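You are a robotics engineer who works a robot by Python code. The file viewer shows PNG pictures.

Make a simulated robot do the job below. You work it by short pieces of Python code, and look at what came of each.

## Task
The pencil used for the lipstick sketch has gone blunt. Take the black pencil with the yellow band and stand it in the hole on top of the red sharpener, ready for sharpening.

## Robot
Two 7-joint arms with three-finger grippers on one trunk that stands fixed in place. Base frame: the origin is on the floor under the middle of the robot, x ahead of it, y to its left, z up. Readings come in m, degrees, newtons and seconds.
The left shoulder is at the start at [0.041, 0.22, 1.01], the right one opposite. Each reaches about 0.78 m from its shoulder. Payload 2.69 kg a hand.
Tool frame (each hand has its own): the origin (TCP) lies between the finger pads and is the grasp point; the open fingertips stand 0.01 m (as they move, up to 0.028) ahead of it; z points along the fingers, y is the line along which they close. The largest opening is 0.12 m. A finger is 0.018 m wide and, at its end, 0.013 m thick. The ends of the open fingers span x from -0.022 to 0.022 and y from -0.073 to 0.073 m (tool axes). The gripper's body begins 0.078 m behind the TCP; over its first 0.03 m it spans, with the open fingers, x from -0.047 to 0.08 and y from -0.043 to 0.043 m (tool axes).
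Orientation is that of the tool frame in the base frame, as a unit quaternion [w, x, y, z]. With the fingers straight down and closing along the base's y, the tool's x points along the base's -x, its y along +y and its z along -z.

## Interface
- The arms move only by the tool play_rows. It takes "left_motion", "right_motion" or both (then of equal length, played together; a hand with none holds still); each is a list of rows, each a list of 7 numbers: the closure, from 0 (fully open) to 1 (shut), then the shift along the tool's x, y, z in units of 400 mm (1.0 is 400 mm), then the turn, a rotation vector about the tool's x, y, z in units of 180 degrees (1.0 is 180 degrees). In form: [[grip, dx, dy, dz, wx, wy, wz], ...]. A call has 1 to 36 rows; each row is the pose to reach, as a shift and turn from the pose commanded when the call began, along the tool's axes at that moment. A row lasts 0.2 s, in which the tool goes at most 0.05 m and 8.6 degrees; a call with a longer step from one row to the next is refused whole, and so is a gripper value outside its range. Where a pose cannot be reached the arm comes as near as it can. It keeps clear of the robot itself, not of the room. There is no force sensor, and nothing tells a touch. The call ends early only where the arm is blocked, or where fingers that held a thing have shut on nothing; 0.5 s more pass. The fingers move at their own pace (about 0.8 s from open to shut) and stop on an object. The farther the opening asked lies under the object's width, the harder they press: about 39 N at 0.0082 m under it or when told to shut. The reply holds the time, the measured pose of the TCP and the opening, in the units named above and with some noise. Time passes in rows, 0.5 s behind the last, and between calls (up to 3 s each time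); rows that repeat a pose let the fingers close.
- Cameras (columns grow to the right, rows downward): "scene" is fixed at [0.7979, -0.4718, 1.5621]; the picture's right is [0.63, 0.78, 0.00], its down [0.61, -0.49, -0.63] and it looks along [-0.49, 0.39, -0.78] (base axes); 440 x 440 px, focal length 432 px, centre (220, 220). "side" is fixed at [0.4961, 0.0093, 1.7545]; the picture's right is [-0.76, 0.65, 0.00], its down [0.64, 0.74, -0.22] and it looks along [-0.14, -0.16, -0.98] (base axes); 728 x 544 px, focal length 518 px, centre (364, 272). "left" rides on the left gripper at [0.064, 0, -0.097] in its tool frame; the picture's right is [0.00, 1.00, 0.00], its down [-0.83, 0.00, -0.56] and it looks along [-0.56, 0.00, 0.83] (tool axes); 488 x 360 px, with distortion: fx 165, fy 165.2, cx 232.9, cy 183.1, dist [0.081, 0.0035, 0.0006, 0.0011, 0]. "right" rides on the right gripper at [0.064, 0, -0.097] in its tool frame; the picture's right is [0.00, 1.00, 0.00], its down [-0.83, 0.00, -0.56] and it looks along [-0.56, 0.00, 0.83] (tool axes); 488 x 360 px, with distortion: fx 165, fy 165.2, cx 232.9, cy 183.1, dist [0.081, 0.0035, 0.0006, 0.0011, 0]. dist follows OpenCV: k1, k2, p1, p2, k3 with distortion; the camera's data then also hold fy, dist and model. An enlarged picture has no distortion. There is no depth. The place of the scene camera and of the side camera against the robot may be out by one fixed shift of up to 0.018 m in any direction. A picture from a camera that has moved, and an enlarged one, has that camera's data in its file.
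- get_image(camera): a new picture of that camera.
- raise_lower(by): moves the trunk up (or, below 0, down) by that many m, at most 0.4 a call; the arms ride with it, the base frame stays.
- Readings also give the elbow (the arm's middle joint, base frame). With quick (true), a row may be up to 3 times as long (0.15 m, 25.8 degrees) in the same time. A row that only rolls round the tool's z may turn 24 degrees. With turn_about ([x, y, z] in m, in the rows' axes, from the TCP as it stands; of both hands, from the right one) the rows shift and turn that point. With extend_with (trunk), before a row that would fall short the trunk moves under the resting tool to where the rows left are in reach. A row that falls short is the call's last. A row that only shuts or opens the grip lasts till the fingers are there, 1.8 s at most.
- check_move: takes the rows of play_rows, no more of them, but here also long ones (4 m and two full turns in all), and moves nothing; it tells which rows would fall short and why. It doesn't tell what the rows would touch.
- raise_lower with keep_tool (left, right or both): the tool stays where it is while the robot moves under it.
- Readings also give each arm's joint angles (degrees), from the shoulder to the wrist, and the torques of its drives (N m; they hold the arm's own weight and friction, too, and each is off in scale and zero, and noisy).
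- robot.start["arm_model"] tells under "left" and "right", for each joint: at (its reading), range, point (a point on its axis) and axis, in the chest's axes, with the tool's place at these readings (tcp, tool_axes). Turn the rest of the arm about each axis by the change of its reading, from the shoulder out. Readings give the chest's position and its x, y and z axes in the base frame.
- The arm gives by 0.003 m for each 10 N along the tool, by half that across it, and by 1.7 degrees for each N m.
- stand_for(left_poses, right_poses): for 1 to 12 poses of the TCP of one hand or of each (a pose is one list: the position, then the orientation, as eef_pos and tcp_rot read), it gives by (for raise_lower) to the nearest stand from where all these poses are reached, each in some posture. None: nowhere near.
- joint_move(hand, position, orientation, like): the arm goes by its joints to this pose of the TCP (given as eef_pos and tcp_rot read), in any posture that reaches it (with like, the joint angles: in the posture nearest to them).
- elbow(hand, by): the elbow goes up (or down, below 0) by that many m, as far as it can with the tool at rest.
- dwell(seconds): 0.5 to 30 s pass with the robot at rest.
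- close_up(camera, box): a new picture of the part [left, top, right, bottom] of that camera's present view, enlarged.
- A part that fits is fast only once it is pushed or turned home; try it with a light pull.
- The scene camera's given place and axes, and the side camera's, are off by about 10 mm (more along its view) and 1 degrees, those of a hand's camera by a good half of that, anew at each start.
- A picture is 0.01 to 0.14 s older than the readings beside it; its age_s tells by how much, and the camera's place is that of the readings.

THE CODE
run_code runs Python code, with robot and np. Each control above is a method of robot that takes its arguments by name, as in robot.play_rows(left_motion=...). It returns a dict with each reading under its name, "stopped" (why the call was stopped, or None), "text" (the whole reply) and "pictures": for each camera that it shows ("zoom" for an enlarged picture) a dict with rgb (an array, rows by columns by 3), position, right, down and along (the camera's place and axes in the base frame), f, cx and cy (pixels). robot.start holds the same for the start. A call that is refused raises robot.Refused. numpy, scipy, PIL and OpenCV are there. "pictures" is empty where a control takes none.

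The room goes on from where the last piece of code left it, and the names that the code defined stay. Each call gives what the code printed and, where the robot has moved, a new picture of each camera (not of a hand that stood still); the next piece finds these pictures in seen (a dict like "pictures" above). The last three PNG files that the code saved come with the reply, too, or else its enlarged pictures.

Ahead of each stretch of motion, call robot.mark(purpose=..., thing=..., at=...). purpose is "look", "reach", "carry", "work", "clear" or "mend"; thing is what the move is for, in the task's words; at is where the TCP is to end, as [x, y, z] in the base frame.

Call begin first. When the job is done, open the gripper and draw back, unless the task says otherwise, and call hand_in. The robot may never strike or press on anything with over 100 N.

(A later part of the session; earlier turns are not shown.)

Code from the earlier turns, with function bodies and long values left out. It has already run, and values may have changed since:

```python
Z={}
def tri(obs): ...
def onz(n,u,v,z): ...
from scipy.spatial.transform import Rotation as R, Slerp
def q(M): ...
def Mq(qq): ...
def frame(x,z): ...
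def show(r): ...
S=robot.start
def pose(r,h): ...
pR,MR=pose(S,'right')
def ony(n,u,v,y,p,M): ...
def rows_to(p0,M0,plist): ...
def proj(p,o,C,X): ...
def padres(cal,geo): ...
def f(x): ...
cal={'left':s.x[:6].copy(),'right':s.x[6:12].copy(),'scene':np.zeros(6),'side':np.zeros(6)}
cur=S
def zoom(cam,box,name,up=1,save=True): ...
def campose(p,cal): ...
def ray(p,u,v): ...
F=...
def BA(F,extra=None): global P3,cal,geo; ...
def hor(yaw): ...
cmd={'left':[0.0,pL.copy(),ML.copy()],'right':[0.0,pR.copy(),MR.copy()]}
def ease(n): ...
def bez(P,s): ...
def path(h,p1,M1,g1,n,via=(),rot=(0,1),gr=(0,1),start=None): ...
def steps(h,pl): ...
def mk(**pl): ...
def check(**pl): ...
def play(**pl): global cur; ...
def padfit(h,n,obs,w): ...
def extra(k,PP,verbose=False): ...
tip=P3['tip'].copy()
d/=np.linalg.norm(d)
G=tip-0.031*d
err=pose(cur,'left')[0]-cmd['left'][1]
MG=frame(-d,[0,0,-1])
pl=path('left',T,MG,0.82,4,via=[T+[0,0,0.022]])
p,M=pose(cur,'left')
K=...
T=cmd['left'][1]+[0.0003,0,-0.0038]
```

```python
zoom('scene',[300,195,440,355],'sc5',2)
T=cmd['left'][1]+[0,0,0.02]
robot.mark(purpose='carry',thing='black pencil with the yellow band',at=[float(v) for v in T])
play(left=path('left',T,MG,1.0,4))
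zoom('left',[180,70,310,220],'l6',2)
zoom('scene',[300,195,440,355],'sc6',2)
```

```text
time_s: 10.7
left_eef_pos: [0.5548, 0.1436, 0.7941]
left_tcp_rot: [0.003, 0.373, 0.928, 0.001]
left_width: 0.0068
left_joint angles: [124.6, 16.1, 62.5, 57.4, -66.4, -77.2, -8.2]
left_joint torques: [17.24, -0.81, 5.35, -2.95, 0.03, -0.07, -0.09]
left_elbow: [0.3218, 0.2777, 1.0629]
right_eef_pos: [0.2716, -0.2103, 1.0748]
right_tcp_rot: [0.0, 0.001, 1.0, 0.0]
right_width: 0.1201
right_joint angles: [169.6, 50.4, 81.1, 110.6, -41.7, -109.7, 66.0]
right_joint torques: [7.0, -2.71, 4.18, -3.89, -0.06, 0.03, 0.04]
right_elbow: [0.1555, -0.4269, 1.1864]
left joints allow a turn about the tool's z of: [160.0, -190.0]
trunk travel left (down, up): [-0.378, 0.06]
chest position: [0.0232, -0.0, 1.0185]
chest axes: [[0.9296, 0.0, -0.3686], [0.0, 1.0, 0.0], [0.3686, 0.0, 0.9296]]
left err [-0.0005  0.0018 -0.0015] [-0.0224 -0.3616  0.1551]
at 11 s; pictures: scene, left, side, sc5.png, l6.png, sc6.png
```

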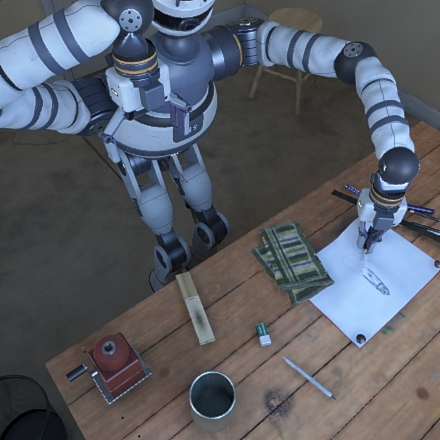

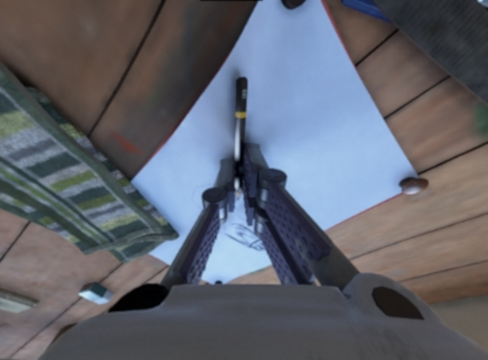

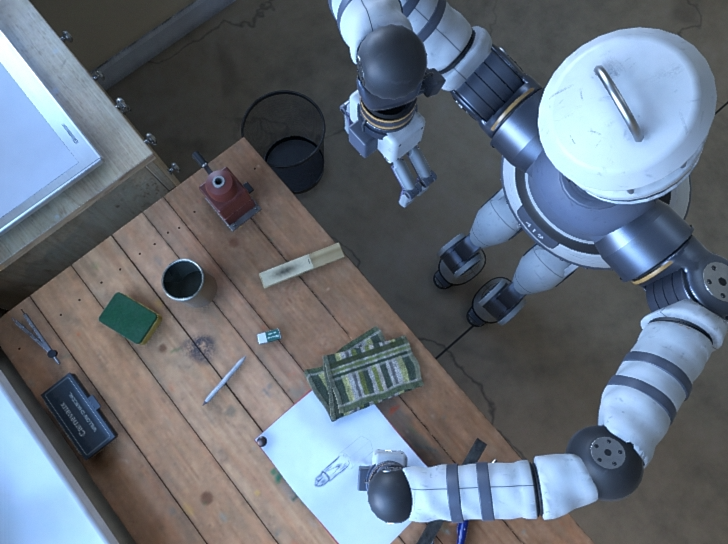

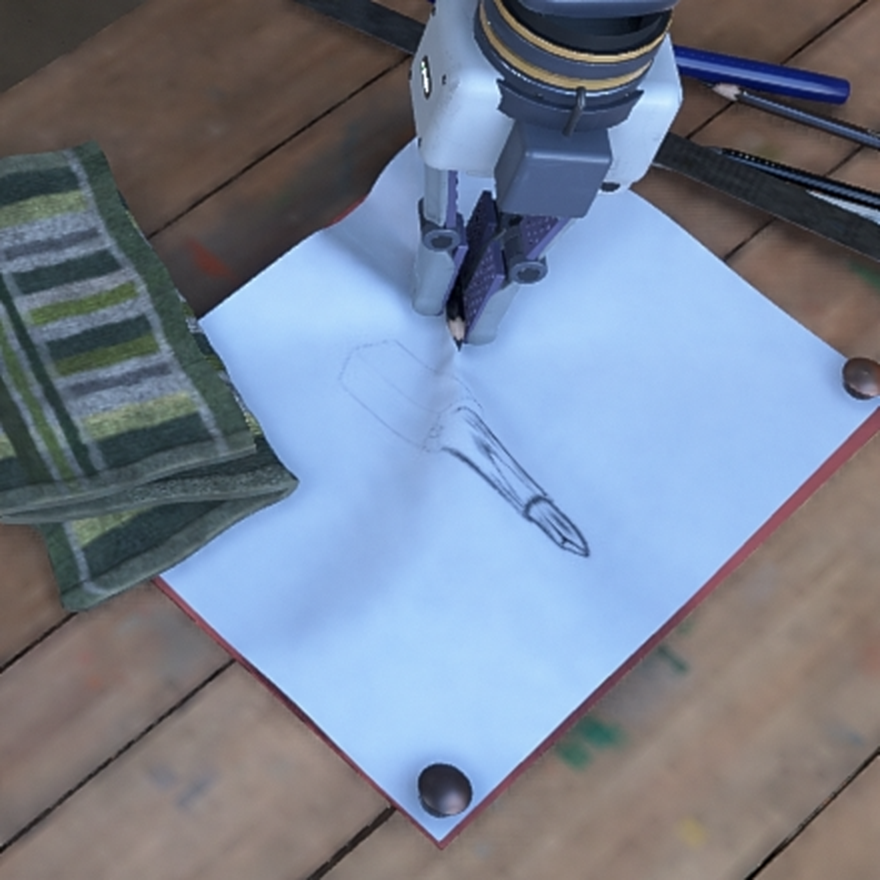

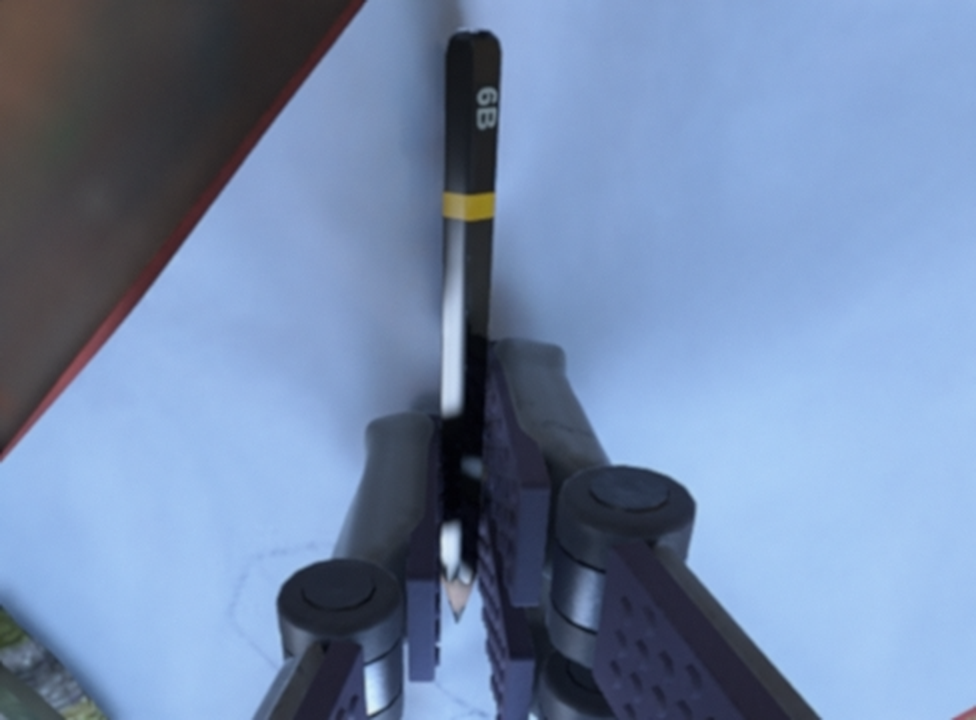

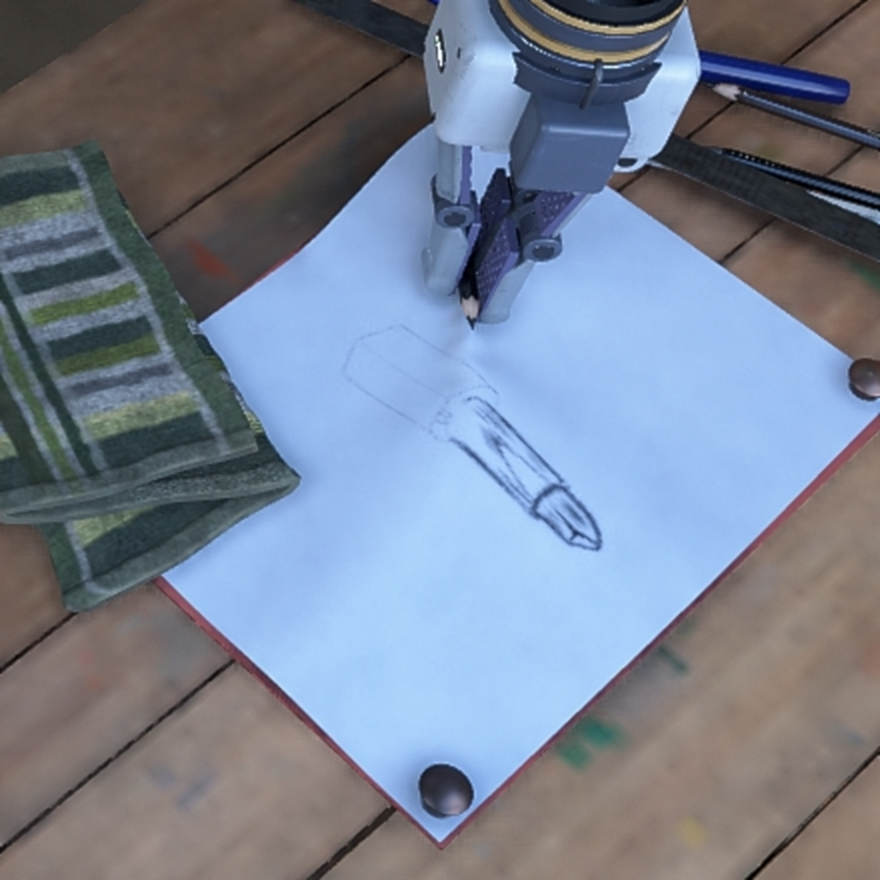

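```python
zoom('scene',[335,225,395,285],'sc7',2)
zoom('side',[305,420,395,495],'sd7',1)
zoom('left',[195,110,285,200],'l7',2)
p,M=pose(cur,'left')
print(tri([('sc6',347/2,346/2),('l6',243/2,557/2)]), onz('d',115,322,0.7495))
X=tri([('sc6',472/2,330/2),('l6',457/2,622/2)]);print(X,M.T@(X[0]-p))
```

```text
(array([0.5453, 0.0902, 0.7526]), [0.0006, 0.0006]) [0.542  0.0869 0.7495]
(array([0.5773, 0.1217, 0.7731]), [0.0001, 0.0001]) [-0.0313 -0.0003  0.0211]
at 11 s; pictures: sc7.png, sd7.png, l7.png
```

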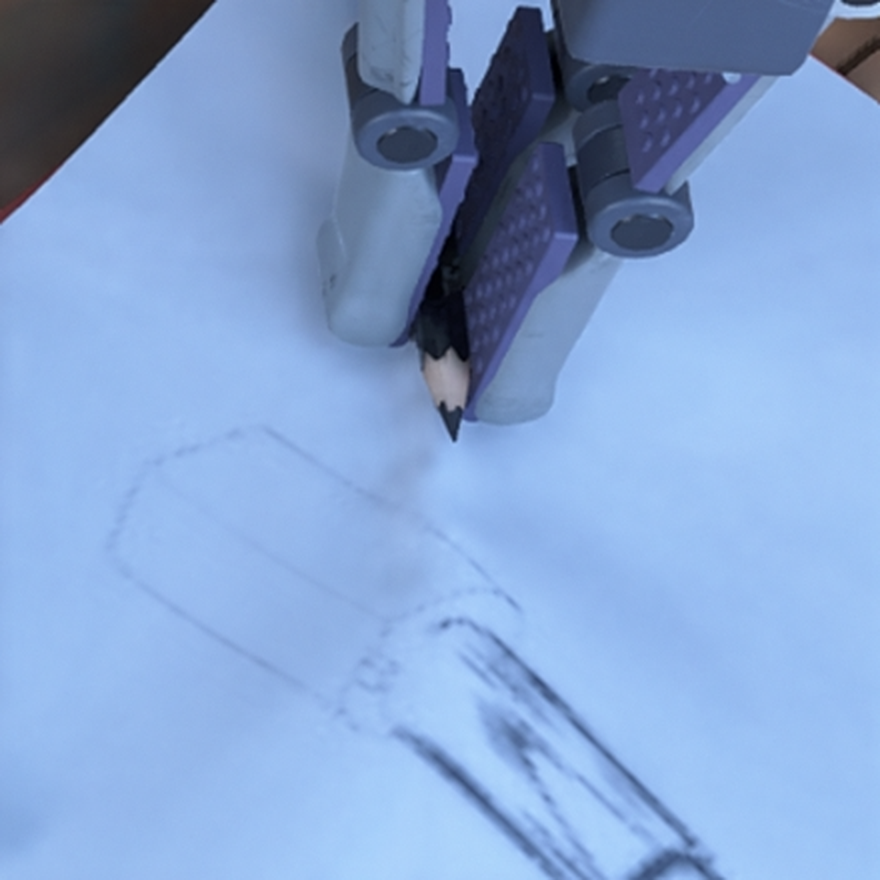

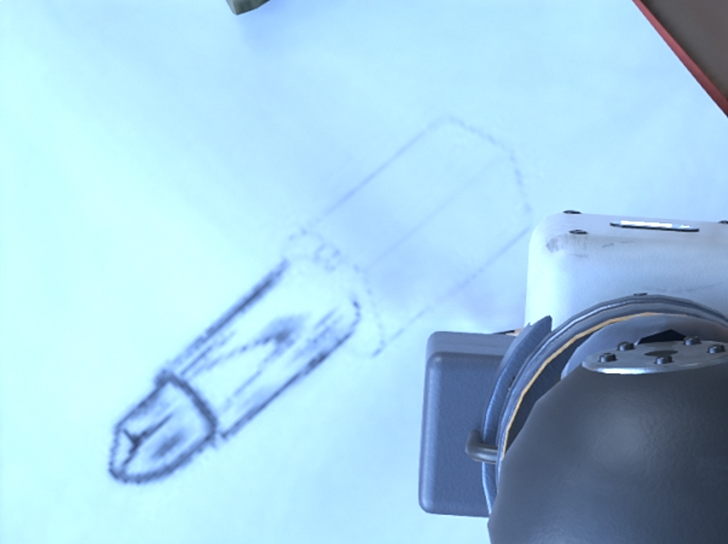

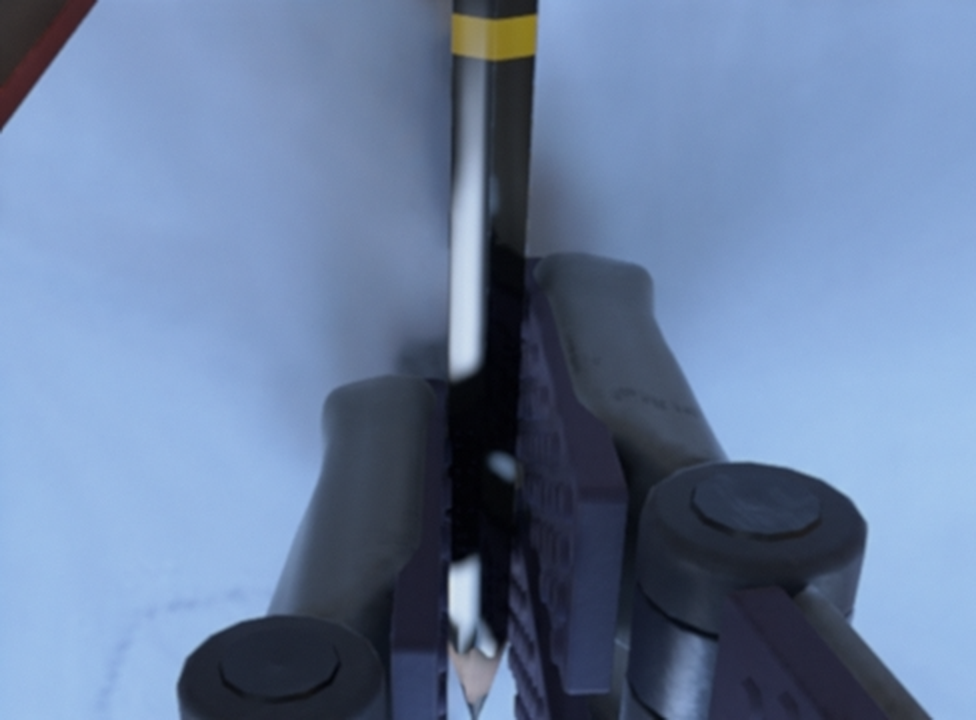

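```python
for a,b in[((265,428),(529,228)),((519,608),(376,355)),((110,556),(448,117)),((398,733),(286,262)),((460,622),(358,310))]:
    X=tri([('sc7',a[0]/2,a[1]/2),('sd7',*b)]);print(X,M.T@(X[0]-p))
```

```text
(array([0.5544, 0.11  , 0.7605]), [0.0, 0.0]) [-0.0228 -0.0247  0.0336]
(array([0.6021, 0.1076, 0.7701]), [0.0003, 0.0003]) [-0.0589  0.0067  0.0243]
(array([0.5535, 0.0772, 0.7544]), [0.0003, 0.0003]) [-0.0448 -0.049   0.0397]
(array([0.6052, 0.0766, 0.7696]), [0.0002, 0.0002]) [-0.0826 -0.0136  0.0248]
(array([0.5987, 0.0966, 0.7727]), [0.0006, 0.0006]) [-0.0641 -0.0036  0.0217]
at 11 s; pictures: none, as the robot has not moved
```

```python
T=cmd['left'][1]+[0,0,0.016]
robot.mark(purpose='carry',thing='black pencil with the yellow band',at=[float(v) for v in T])
play(left=path('left',T,MG,1.0,4))
zoom('left',[180,70,310,220],'l8',2)
zoom('scene',[300,195,440,355],'sc8',2)
zoom('side',[305,420,395,495],'sd8',1)
```

```text
time_s: 11.9
left_eef_pos: [0.5549, 0.1429, 0.81]
left_tcp_rot: [0.002, 0.373, 0.928, 0.0]
left_width: 0.0068
left_joint angles: [125.4, 16.5, 64.7, 57.4, -67.1, -79.7, -7.9]
left_joint torques: [17.66, -0.78, 5.22, -2.88, 0.03, -0.08, -0.08]
left_elbow: [0.3214, 0.279, 1.068]
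right_eef_pos: [0.2717, -0.2103, 1.0746]
right_tcp_rot: [0.0, 0.001, 1.0, 0.0]
right_width: 0.1201
right_joint angles: [169.6, 50.4, 81.0, 110.6, -41.7, -109.7, 66.0]
right_joint torques: [7.35, -2.65, 4.18, -4.07, -0.06, 0.01, 0.01]
right_elbow: [0.1555, -0.4269, 1.1864]
left joints allow a turn about the tool's z of: [160.0, -190.0]
trunk travel left (down, up): [-0.378, 0.06]
chest position: [0.0232, -0.0, 1.0186]
chest axes: [[0.9296, 0.0, -0.3685], [0.0, 1.0, 0.0], [0.3685, 0.0, 0.9296]]
left err [-0.0004  0.0011 -0.0016] [-0.0857 -0.2125  0.1551]
at 12 s; pictures: scene, left, side, l8.png, sc8.png, sd8.png
```

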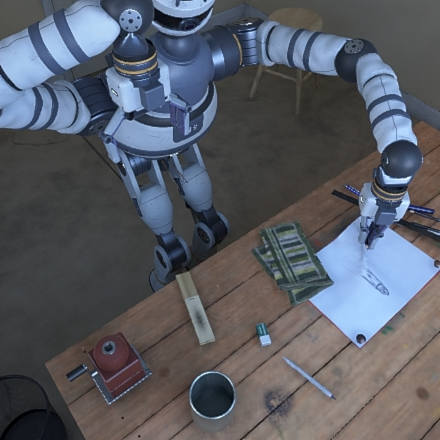

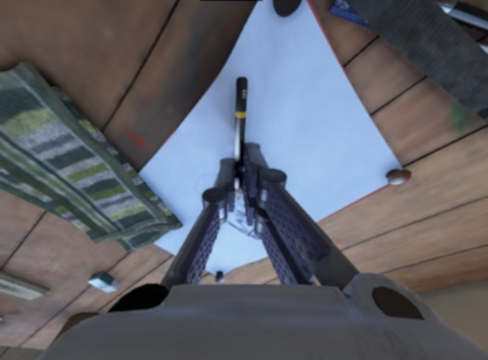

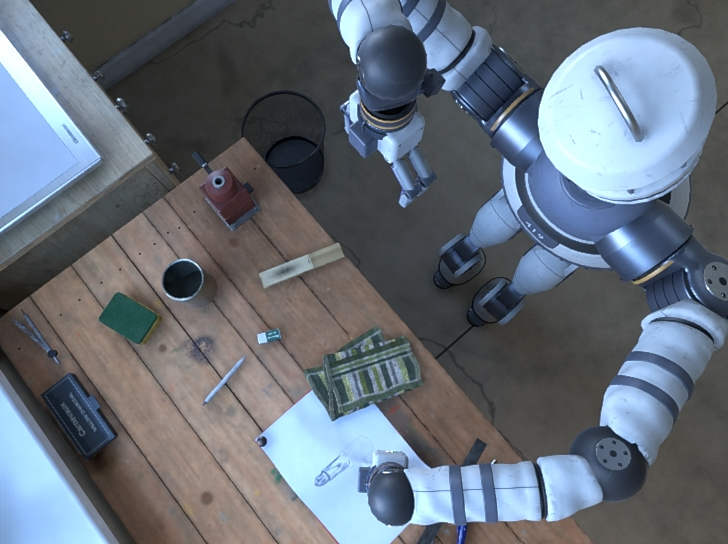

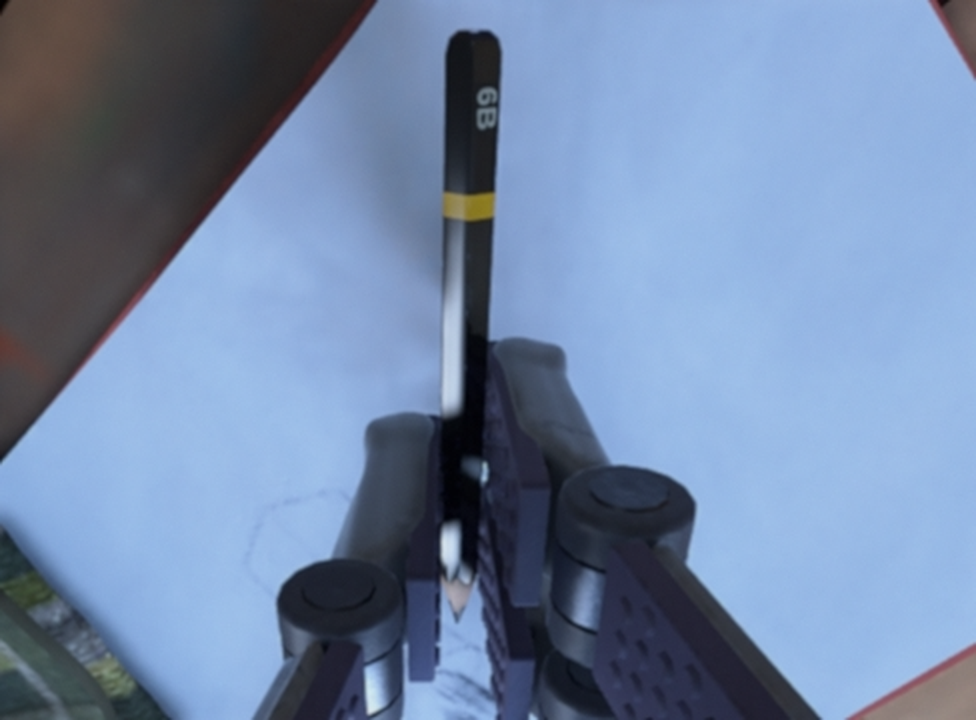

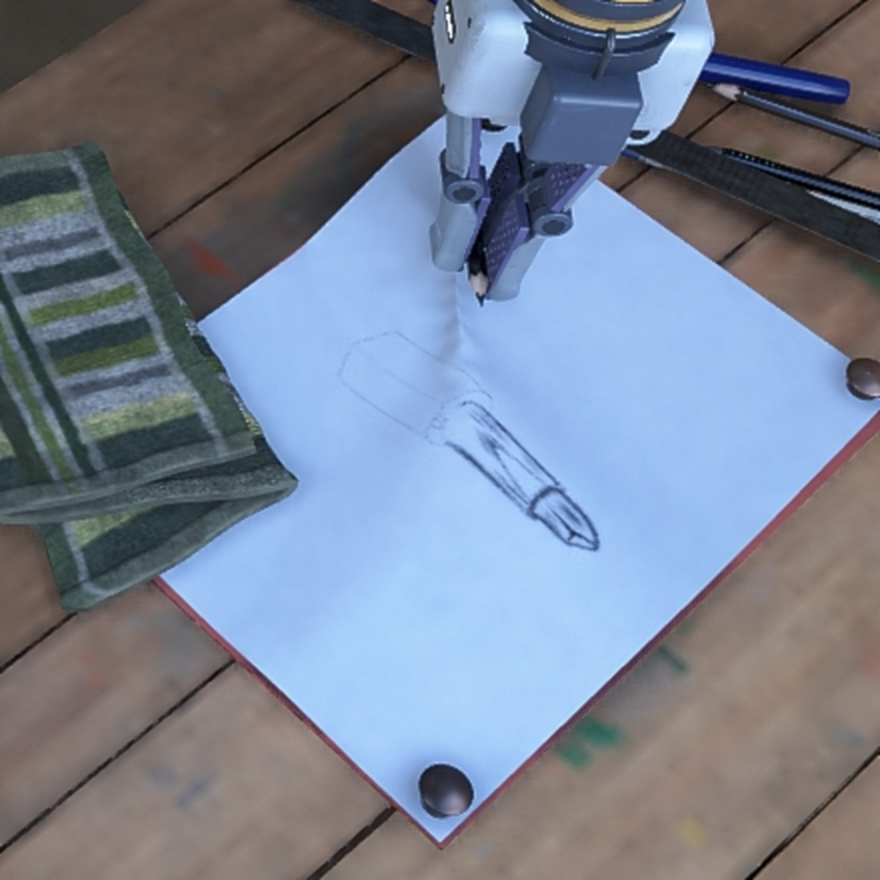

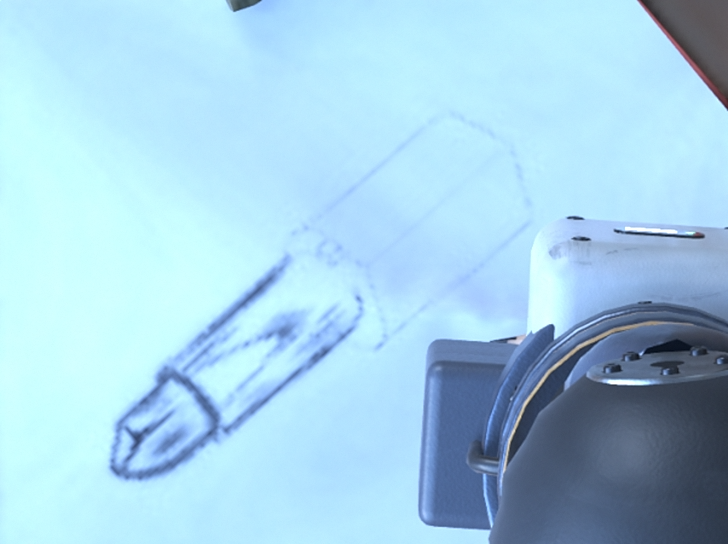

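```python
XH=np.array([0.47,-0.05,0.93])
MLh=hor(-60);MRh=hor(60)
TL=XH-0.022*MLh[:,2]
TRg=XH+[0,0,0.046]-0.017*MRh[:,2]
TRp=TRg-0.05*MRh[:,2]
n=18
plL=path('left',TL,MLh,1.0,n,via=[cmd['left'][1]+[0,0,0.12]],rot=(0.06,1))
plR=path('right',TRp,MRh,0.68,n,via=[TRp-0.07*MRh[:,2]+[0,0,0.01]],gr=(0.2,0.9))
check(left=plL,right=plR)
H=P3['hole']
for yaw in(0,15,30):
    a=plR+[(0.68,TRg,MRh),(1,TRg,MRh),(1,H+[0,0,0.11]-0.017*hor(yaw)[:,2],hor(yaw)),(1,H+[0,0,0.03]-0.017*hor(yaw)[:,2],hor(yaw)),(1,H+[0,0,0.05]-0.12*hor(yaw)[:,2],hor(yaw))]
    b=plL+[(1,TL,MLh)]+[(0.6,TL-0.08*MLh[:,2],MLh)]*4
    print(yaw,robot.check_move(**mk(left=b,right=a))['text'])
```

```text
{'left': (np.float64(0.019701160658776813), np.float64(13.16842914805981)), 'right': (np.float64(0.017655370283580742), np.float64(10.165394279288568))} left hand would fall short: row 6, 7, 8, 9, 10 (row 6: the arm is stretched; short by 0.011 m and 10.0 degrees; another posture of the arm reaches the last pose; with extend_with the robot looks for a place from which the rows are in reach)
0 left hand would fall short: row 6, 7, 8, 9, 10 (row 6: the arm is stretched; short by 0.011 m and 10.0 degrees; another posture of the arm reaches the last pose; with extend_with the robot looks for a place from which the rows are in reach)
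15 left hand would fall short: row 6, 7, 8, 9, 10 (row 6: the arm is stretched; short by 0.011 m and 10.0 degrees; another posture of the arm reaches the last pose; with extend_with the robot looks for a place from which the rows are in reach)
30 left hand would fall short: row 6, 7, 8, 9, 10 (row 6: the arm is stretched; short by 0.011 m and 10.0 degrees; another posture of the arm reaches the last pose; with extend_with the robot looks for a place from which the rows are in reach)
at 12 s; pictures: scene, side
```

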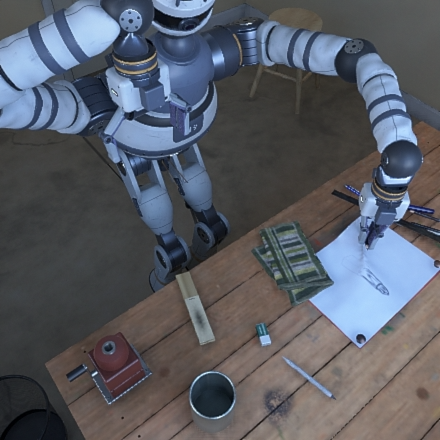

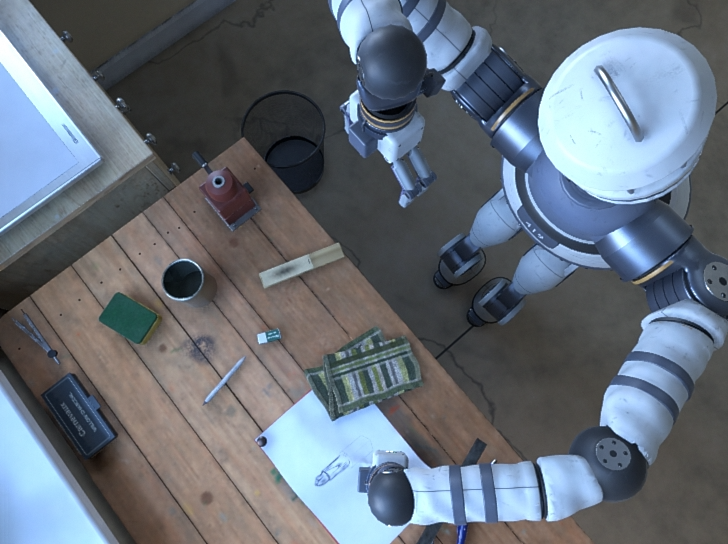

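```python
def Rx(a): return R.from_rotvec([np.radians(a),0,0]).as_matrix()
def Ry(a): return R.from_rotvec([0,np.radians(a),0]).as_matrix()
def Rz(a): return R.from_rotvec([0,0,np.radians(a)]).as_matrix()
def ang(A,B): return np.degrees(R.from_matrix(A.T@B).magnitude())
W0=frame([-1,0,0],[0,0,-1])
def plan(XH,pitch,yaw,rl,sep,yawS,n=None):
    W=Rz(yaw)@Ry(pitch)@W0
    A=W@Rx(rl);B=W@Rx(rl-sep)
    TL=XH-0.022*A[:,2];TRg=XH+0.046*W[:,0]-0.017*B[:,2];TRp=TRg-0.05*B[:,2]
    return A,B,TL,TRg,TRp
for sep,rl in[(120,60),(120,40),(120,20),(120,0),(180,70),(180,50)]:
  for pitch in(0,20,40):
    for yaw in(-40,-20,0):
        XH=np.array([0.45,-0.03,0.92])
        A,B,TL,TRg,TRp=plan(XH,pitch,yaw,rl,sep,15)
        a1,a2,a3=ang(MG,A),ang(MR,B),ang(B,hor(15))
        wl=TL-0.22*A[:,2];wr=TRg-0.22*B[:,2]
        dl=wl-[0.041,0.22,1.01];dr=wr-[0.041,-0.22,1.01]
        a=[(0.68,TRp,B),(0.68,TRg,B),(1,TRg,B),(1,H+[0,0,0.11]-0.017*hor(15)[:,2],hor(15)),(1,H+[0,0,0.03]-0.017*hor(15)[:,2],hor(15))]
        b=[(1,TL,A)]*2+[(0.6,TL-0.08*A[:,2],A)]*3
        try: t=robot.check_move(**mk(left=b,right=a))['text'][:90]
        except Exception as e: t=str(e)[:80]
        print(sep,rl,pitch,yaw,'rot %.0f %.0f %.0f tot %.0f'%(a1,a2,a3,max(a1,a2)+a3),'wrist %.2f %.2f'%(np.linalg.norm(dl),np.linalg.norm(dr)),'z %.2f %.2f'%(wl[2],wr[2]),'bend %.0f %.0f'%(np.degrees(np.arccos(dl@A[:,2]/np.linalg.norm(dl))),np.degrees(np.arccos(dr@B[:,2]/np.linalg.norm(dr)))),t)
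```

```text
120 60 0 -40 rot 60 71 107 tot 178 wrist 0.55 0.25 z 1.04 1.04 bend 118 50 left hand would fall short: row 3, 4, 5 (row 3: joint 6 at its end (1 is at the shoulder);
120 60 0 -20 rot 64 63 117 tot 181 wrist 0.48 0.30 z 1.04 1.04 bend 104 74 every row is in reach
120 60 0 0 rot 73 60 129 tot 202 wrist 0.41 0.36 z 1.04 1.04 bend 87 94 every row is in reach
120 60 20 -40 rot 64 79 93 tot 172 wrist 0.59 0.28 z 1.03 1.05 bend 126 63 left hand would fall short: row 1, 2, 3, 4, 5 (row 1: the arm is stretched; short by 0.127
120 60 20 -20 rot 71 69 106 tot 176 wrist 0.52 0.34 z 1.03 1.05 bend 112 86 every row is in reach
120 60 20 0 rot 81 63 120 tot 202 wrist 0.45 0.41 z 1.03 1.05 bend 97 104 every row is in reach
120 60 40 -40 rot 72 90 80 tot 170 wrist 0.62 0.31 z 1.01 1.04 bend 133 73 left hand would fall short: row 1, 2, 3, 4, 5 (row 1: the arm is stretched; short by 0.162
120 60 40 -20 rot 81 79 96 tot 177 wrist 0.56 0.38 z 1.01 1.04 bend 120 94 left hand would fall short: row 1, 2, 3, 4, 5 (row 1: the arm is stretched; short by 0.14 
120 60 40 0 rot 93 71 113 tot 206 wrist 0.49 0.45 z 1.01 1.04 bend 105 112 every row is in reach
120 40 0 -40 rot 40 88 98 tot 186 wrist 0.53 0.23 z 1.11 0.96 bend 114 39 left hand would fall short: row 3, 4, 5 (row 3: joint 6 at its end (1 is at the shoulder);
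120 40 0 -20 rot 46 82 107 tot 189 wrist 0.48 0.29 z 1.11 0.96 bend 103 71 every row is in reach
120 40 0 0 rot 59 80 117 tot 197 wrist 0.43 0.37 z 1.11 0.96 bend 92 95 every row is in reach
120 40 20 -40 rot 45 96 82 tot 177 wrist 0.59 0.24 z 1.09 0.97 bend 126 46 left hand would fall short: row 1, 2, 3, 4, 5 (row 1: the arm is stretched; short by 0.1 m
120 40 20 -20 rot 54 87 93 tot 180 wrist 0.54 0.30 z 1.09 0.97 bend 116 76 left hand would fall short: row 3, 4, 5 (row 3: joint 6 at its end (1 is at the shoulder);
120 40 20 0 rot 67 82 106 tot 188 wrist 0.49 0.38 z 1.09 0.97 bend 105 99 every row is in reach
120 40 40 -40 rot 57 106 66 tot 172 wrist 0.64 0.25 z 1.06 0.98 bend 137 52 left hand would fall short: row 1, 2, 3, 4, 5 (row 1: the arm is stretched; short by 0.155
120 40 40 -20 rot 66 96 80 tot 176 wrist 0.59 0.32 z 1.06 0.98 bend 127 81 left hand would fall short: row 1, 2, 3, 4, 5 (row 1: the arm is stretched; short by 0.142
120 40 40 0 rot 78 88 96 tot 184 wrist 0.54 0.40 z 1.06 0.98 bend 115 102 left hand would fall short: row 3, 4, 5 (row 3: joint 6 at its end (1 is at the shoulder);
120 20 0 -40 rot 20 106 93 tot 198 wrist 0.52 0.26 z 1.15 0.88 bend 111 55 right hand would fall short: row 1, 2, 3, 4, 5 (row 1: joint 4 at its end (1 is at the sho
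120 20 0 -20 rot 31 101 98 tot 200 wrist 0.49 0.31 z 1.15 0.88 bend 105 79 every row is in reach
120 20 0 0 rot 48 100 107 tot 207 wrist 0.46 0.39 z 1.15 0.88 bend 99 100 every row is in reach
120 20 20 -40 rot 29 113 74 tot 187 wrist 0.59 0.25 z 1.13 0.90 bend 125 49 left hand would fall short: row 1, 2, 3, 4, 5 (row 1: joint 6 at its end (1 is at the shou
120 20 20 -20 rot 39 106 82 tot 188 wrist 0.56 0.30 z 1.13 0.90 bend 120 74 left hand would fall short: row 3, 4, 5 (row 3: joint 6 at its end (1 is at the shoulder);
120 20 20 0 rot 55 101 93 tot 194 wrist 0.53 0.37 z 1.13 0.90 bend 113 96 every row is in reach
120 20 40 -40 rot 45 123 56 tot 178 wrist 0.64 0.24 z 1.09 0.92 bend 139 42 left hand would fall short: row 1, 2, 3, 4, 5 (row 1: the arm is stretched; short by 0.146
120 20 40 -20 rot 54 113 66 tot 180 wrist 0.62 0.29 z 1.09 0.92 bend 134 70 left hand would fall short: row 1, 2, 3, 4, 5 (row 1: the arm is stretched; short by 0.141
120 20 40 0 rot 67 106 80 tot 186 wrist 0.59 0.36 z 1.09 0.92 bend 125 93 left hand would fall short: row 1, 2, 3, 4, 5 (row 1: the arm is stretched; short by 0.126
120 0 0 -40 rot 4 124 90 tot 214 wrist 0.50 0.33 z 1.16 0.80 bend 108 77 right hand would fall short: row 1, 2, 3, 4, 5 (row 1: joint 4 at its end (1 is at the sho
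120 0 0 -20 rot 24 121 93 tot 214 wrist 0.50 0.36 z 1.16 0.80 bend 108 91 every row is in reach
120 0 0 0 rot 44 120 98 tot 218 wrist 0.50 0.42 z 1.16 0.80 bend 108 106 every row is in reach
120 0 20 -40 rot 20 131 70 tot 202 wrist 0.58 0.30 z 1.15 0.82 bend 124 69 left hand would fall short: row 1, 2, 3, 4, 5 (row 1: the arm would meet the robot's body;
120 0 20 -20 rot 31 125 74 tot 199 wrist 0.58 0.32 z 1.15 0.82 bend 123 81 left hand would fall short: row 1, 2, 3, 4, 5 (row 1: the arm would meet the robot's body;
120 0 20 0 rot 48 121 82 tot 203 wrist 0.57 0.37 z 1.15 0.82 bend 122 97 left hand would fall short: row 1, 2, 3, 4, 5 (row 1: joint 6 at its end (1 is at the shou
120 0 40 -40 rot 40 140 50 tot 190 wrist 0.64 0.27 z 1.11 0.86 bend 138 57 left hand would fall short: row 1, 2, 3, 4, 5 (row 1: the arm is stretched; short by 0.133
120 0 40 -20 rot 46 131 56 tot 187 wrist 0.64 0.28 z 1.11 0.86 bend 138 68 left hand would fall short: row 1, 2, 3, 4, 5 (row 1: the arm is stretched; short by 0.138
120 0 40 0 rot 59 124 66 tot 190 wrist 0.62 0.33 z 1.11 0.86 bend 134 86 left hand would fall short: row 1, 2, 3, 4, 5 (row 1: the arm is stretched; short by 0.138
180 70 0 -40 rot 70 115 91 tot 206 wrist 0.56 0.29 z 1.00 0.84 bend 120 67 left hand would fall short: row 3, 4, 5 (row 3: joint 6 at its end (1 is at the shoulder);
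180 70 0 -20 rot 73 111 95 tot 206 wrist 0.49 0.34 z 1.00 0.84 bend 104 85 every row is in reach
180 70 0 0 rot 81 110 102 tot 212 wrist 0.41 0.40 z 1.00 0.84 bend 87 103 every row is in reach
180 70 20 -40 rot 73 122 71 tot 194 wrist 0.58 0.27 z 1.00 0.86 bend 125 58 left hand would fall short: row 1, 2, 3, 4, 5 (row 1: the arm is stretched; short by 0.137
180 70 20 -20 rot 80 116 77 tot 193 wrist 0.52 0.31 z 1.00 0.86 bend 110 77 every row is in reach
180 70 20 0 rot 89 111 87 tot 198 wrist 0.44 0.37 z 1.00 0.86 bend 93 96 every row is in reach
180 70 40 -40 rot 81 131 52 tot 184 wrist 0.61 0.25 z 0.98 0.89 bend 130 48 left hand would fall short: row 1, 2, 3, 4, 5 (row 1: the arm is stretched; short by 0.159
180 70 40 -20 rot 89 122 60 tot 183 wrist 0.54 0.28 z 0.98 0.89 bend 115 67 left hand would fall short: row 1, 3, 4, 5 (row 1: the arm is stretched; short by 0.134 m 
180 70 40 0 rot 100 115 73 tot 188 wrist 0.46 0.35 z 0.98 0.89 bend 99 89 every row is in reach
180 50 0 -40 rot 50 133 90 tot 223 wrist 0.54 0.36 z 1.08 0.77 bend 116 87 left hand would fall short: row 3, 4, 5 (row 3: joint 6 at its end (1 is at the shoulder);
180 50 0 -20 rot 55 131 91 tot 222 wrist 0.48 0.39 z 1.08 0.77 bend 103 98 every row is in reach
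180 50 0 0 rot 66 130 95 tot 225 wrist 0.42 0.44 z 1.08 0.77 bend 89 110 every row is in reach
180 50 20 -40 rot 54 141 70 tot 211 wrist 0.59 0.33 z 1.07 0.79 bend 126 79 left hand would fall short: row 1, 2, 3, 4, 5 (row 1: the arm is stretched; short by 0.117
180 50 20 -20 rot 62 135 71 tot 206 wrist 0.53 0.34 z 1.07 0.79 bend 114 86 left hand would fall short: row 3, 4, 5 (row 3: joint 6 at its end (1 is at the shoulder);
180 50 20 0 rot 74 131 77 tot 208 wrist 0.47 0.38 z 1.07 0.79 bend 101 98 every row is in reach
180 50 40 -40 rot 64 149 50 tot 199 wrist 0.63 0.29 z 1.04 0.83 bend 135 68 left hand would fall short: row 1, 2, 3, 4, 5 (row 1: the arm is stretched; short by 0.159
180 50 40 -20 rot 73 141 52 tot 193 wrist 0.58 0.29 z 1.04 0.83 bend 124 71 left hand would fall short: row 1, 2, 3, 4, 5 (row 1: the arm is stretched; short by 0.14 
180 50 40 0 rot 85 133 60 tot 194 wrist 0.51 0.33 z 1.04 0.83 bend 110 84 every row is in reach
at 12 s; pictures: scene, side
```

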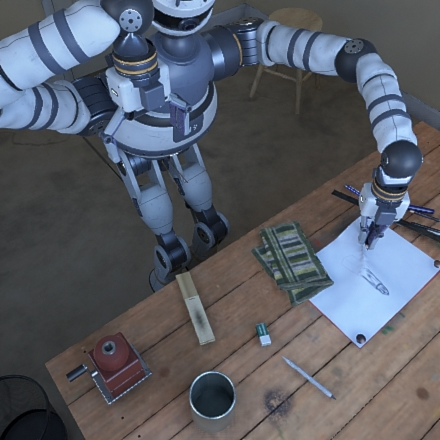

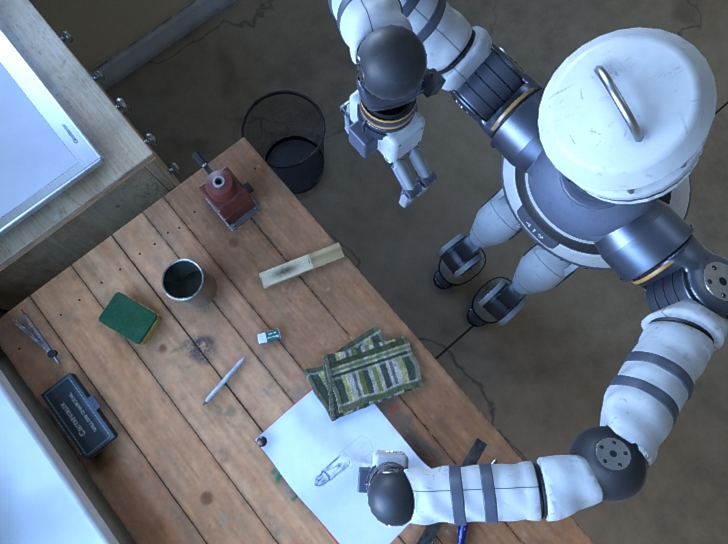

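```python
XH=np.array([0.45,-0.03,0.92])
A,B,TL,TRg,TRp=plan(XH,0,-10,60,120,15)
print(A[:,2],B[:,2])
n=12
plL=path('left',TL,A,1.0,n,via=[cmd['left'][1]+[-0.02,-0.02,0.08]],rot=(0.04,1))
plR=path('right',TRp,B,0.7,n,via=[TRp-0.08*B[:,2]],gr=(0.1,0.9))
check(left=plL,right=plR)
a=plR+[(0.68,TRg,B),(1,TRg,B),(1,H+[0,0,0.11]-0.017*hor(15)[:,2],hor(15)),(1,H+[0,0,0.03]-0.017*hor(15)[:,2],hor(15))]
b=plL+[(1,TL,A)]+[(0.6,TL-0.08*A[:,2],A)]*3
t=robot.check_move(**mk(left=b,right=a))['text'];print(t)
if t.startswith('every'):
    robot.mark(purpose='carry',thing='black pencil with the yellow band',at=[float(v) for v in TL])
    play(left=plL,right=plR)
    def box(cam,X,r):
        p=dict(S['pictures'][cam]);p['cam']=cam;o,C=campose(p,cal);u=proj(p,o,C,X);return [round(u[0]-r),round(u[1]-r),round(u[0]+r),round(u[1]+r)]
    zoom('side',box('side',XH+[-0.02,-0.01,0],45),'sd9')
    zoom('scene',box('scene',XH+[-0.02,-0.01,0],40),'sc9',2)
    zoom('right',[170,90,320,240],'r9',2)
```

```text
[-0.1504 -0.8529 -0.5   ] [ 0.1504  0.8529 -0.5   ]
{'left': (np.float64(0.02622713058975874), np.float64(7.785234550559504)), 'right': (np.float64(0.025500437142919517), np.float64(6.6603551756242165))} every row is in reach
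every row is in reach
time_s: 14.9
left_eef_pos: [0.4517, -0.011, 0.9307]
left_tcp_rot: [-0.045, 0.074, 0.863, -0.497]
left_width: 0.0068
left_joint angles: [119.1, 35.4, 84.8, 86.2, -30.9, -55.6, 22.8]
left_joint torques: [14.56, -0.72, 8.05, -1.53, 1.02, 0.42, -0.06]
left_elbow: [0.2933, 0.3676, 1.0414]
right_eef_pos: [0.3949, -0.0787, 0.9533]
right_tcp_rot: [0.042, 0.074, 0.863, 0.498]
right_width: 0.0368
right_joint angles: [125.4, 64.7, 84.8, 120.1, -47.7, -41.0, 50.4]
right_joint torques: [10.06, -0.5, 7.02, -1.35, 0.46, 1.01, 0.01]
right_elbow: [0.1874, -0.4708, 1.0438]
left joints allow a turn about the tool's z of: [210.0, -210.0]
right joints allow a turn about the tool's z of: [170.0, -230.0]
trunk travel left (down, up): [-0.378, 0.06]
chest position: [0.0232, -0.0, 1.0183]
chest axes: [[0.9294, 0.0, -0.3692], [0.0, 1.0, 0.0], [0.3692, 0.0, 0.9294]]
left err [-0.0016  0.0002 -0.0003] [0.1436 0.2143 0.0619]
right err [ 0.0003  0.0005 -0.0002] [-0.0188  0.0738  0.2381]
at 15 s; pictures: scene, right, left, side, sd9.png, sc9.png, r9.png
```

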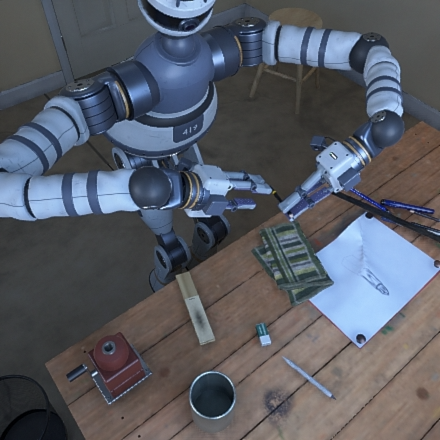

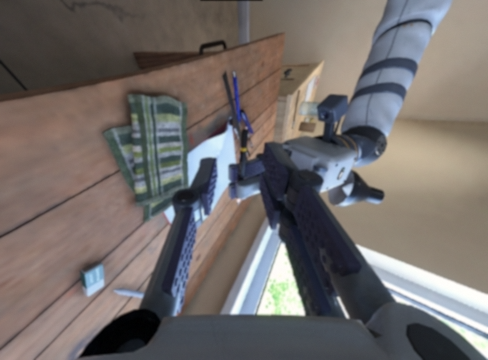

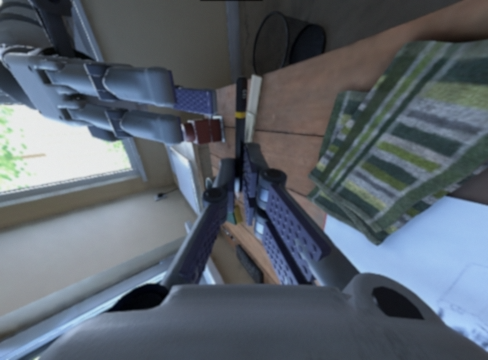

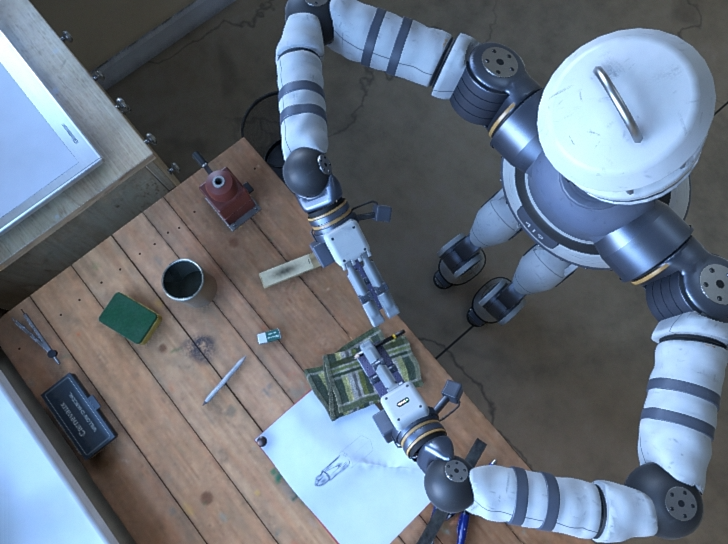

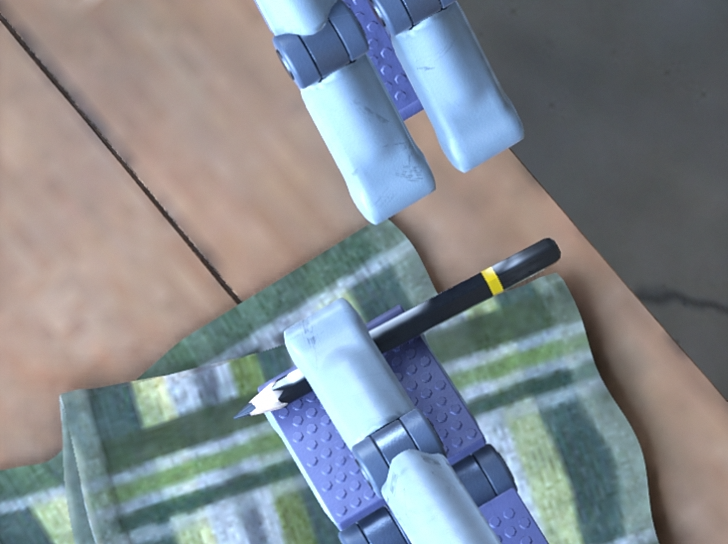

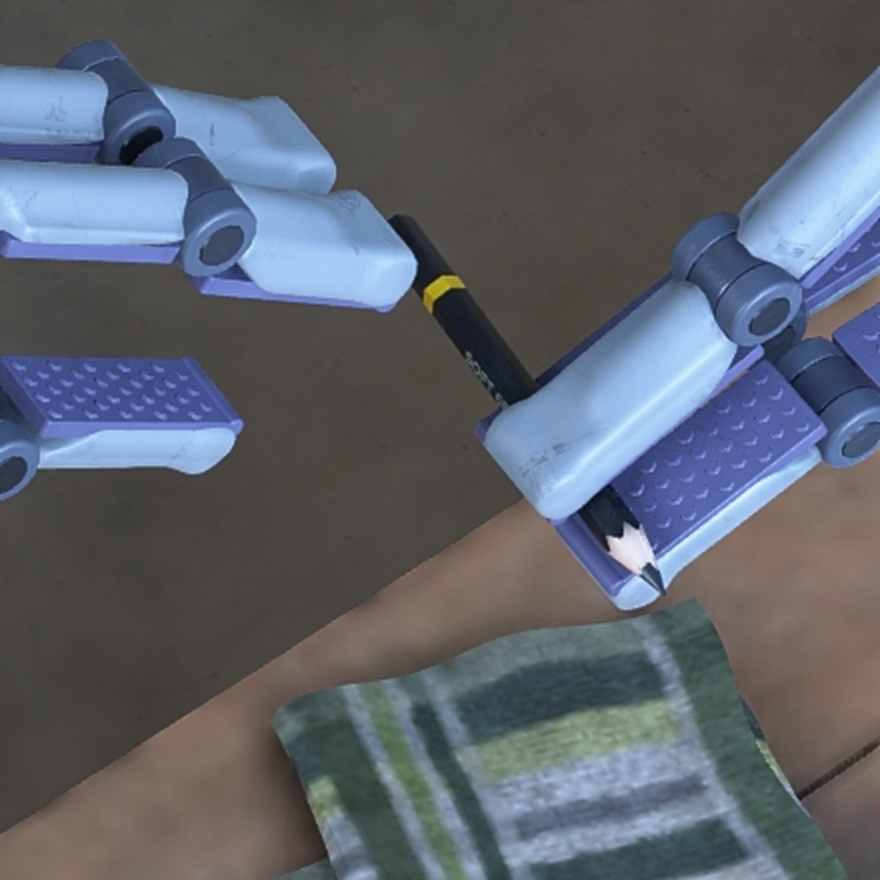

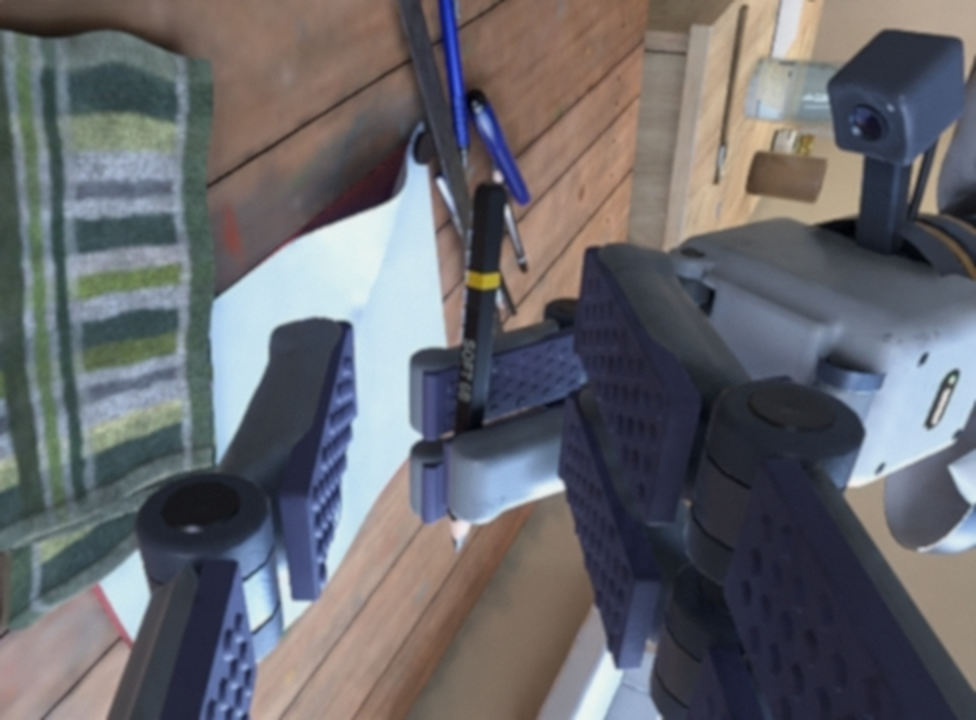

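```python
zoom('left',[180,70,310,220],'l9',2)
F['tipH']=[('sd9',234,418),('sc9',665/2,596/2),('r9',457/2,553/2),('l9',457/2,622/2)]
BA(F,extra)
def axisfit(obs):
    N=[];b=[]
    for n,a1,a2 in obs:
        o,d1=ray(Z[n],*a1);_,d2=ray(Z[n],*a2);nn=np.cross(d1,d2);nn/=np.linalg.norm(nn);N.append(nn);b.append(nn@o)
    N=np.array(N);ax=np.linalg.svd(N)[2][-1];print('axis res deg',np.degrees(N@ax));return ax
ax=axisfit([('sd9',(234,418),(556,247)),('sc9',(665/2,596/2),(442/2,293/2)),('r9',(457/2,553/2),(490/2,190/2)),('l9',(457/2,622/2),(473.5/2,40/2))])
p,M=pose(cur,'right');pl_,Ml_=pose(cur,'left')
ax*=np.sign(ax@M[:,0])
print('R frame',M.T@(P3['tipH']-p),M.T@ax,'L frame',Ml_.T@(P3['tipH']-pl_),Ml_.T@ax)
print(M.T@(P3['tipH']+0.077*ax-p))
X=tri([('sd9',556,247),('r9',490/2,184/2),('l9',473.5/2,32/2)]);print(X,np.linalg.norm(X[0]-P3['tipH']))
```

```text
tip [0.5768 0.121  0.7532] [('a', [-0.1, 0.1]), ('d', [-0.2, 0.1]), ('e', [0.3, -0.7]), ('l2', [0.6, -0.2]), ('l3', [-0.1, 0.0])]
band [0.5215 0.174  0.7557] [('a', [-0.2, 0.0]), ('d', [0.2, 0.0]), ('e', [0.5, -0.3]), ('l2', [-0.1, -0.6]), ('l3', [-0.9, 0.4])]
magnet [0.5006 0.2353 0.7558] [('a', [0.1, -0.2]), ('d', [0.1, 0.1]), ('e', [0.2, 0.2])]
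hole [ 0.4592 -0.4373  0.8661] [('g', [0.0, -0.2]), ('h', [0.2, 0.1])]
screw1 [ 0.4338 -0.3973  0.752 ] [('b', [-0.0, -0.0]), ('f', [0.2, -0.0])]
screw2 [ 0.4876 -0.3976  0.7526] [('b', [0.2, -0.0]), ('c', [0.1, 0.1]), ('f', [-0.6, 0.4])]
pc1 [ 0.4241 -0.3911  0.7509] [('b', [0.1, -0.0]), ('f', [-0.1, 0.3])]
pc2 [ 0.4973 -0.3915  0.7509] [('b', [-0.2, -0.1]), ('c', [0.0, -0.1]), ('f', [0.4, -0.1])]
st1 [ 0.6266 -0.1768  0.7516] [('s1', [0.1, 0.4]), ('s2', [0.2, 0.1]), ('lt2', [-0.2, -0.6]), ('l2b', [-1.5, 1.0])]
st2 [ 0.7448 -0.1558  0.7519] [('s1', [0.2, 0.3]), ('s2', [-0.3, 0.2]), ('lt2', [0.1, 0.2])]
6B [0.5134 0.1826 0.7567] [('a', [-0.1, -0.0]), ('l2', [0.5, -0.6]), ('d', [0.0, 0.1]), ('e', [0.4, -0.6]), ('l3', [-0.5, 0.5])]
tipH [ 0.4801 -0.0337  0.9201] [('sd9', [-0.1, -0.2]), ('sc9', [0.1, -0.5]), ('r9', [-1.5, 0.5]), ('l9', [0.5, 1.0])]
left [ 0.0031 -0.0058 -0.0033] [-0.2758  0.5935 -0.0226]
right [ 0.0018 -0.0065  0.0038] [-0.3493  0.0715 -0.4666]
scene [ 0.0006 -0.0045  0.0027] [ 0.5324 -0.175   0.5767]
side [-0.0042  0.0014 -0.0058] [ 0.0424 -0.0198  0.5257]
{'tip': [0.3, 0.3, 0.5], 'hole': [0.9, 0.9, 1.2]}
axis res deg [ 0.0152  0.018  -0.0357 -0.0292]
R frame [-0.0764  0.0008  0.0674] [0.9985 0.0466 0.0283] L frame [-0.0319  0.0003  0.0204] [ 0.9987  0.0023 -0.0504]
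[0.0005 0.0044 0.0696]
(array([ 0.3863, -0.0126,  0.9238]), [0.0005, 0.0002, 0.0005]) 0.09620136084680365
at 15 s; pictures: l9.png
```

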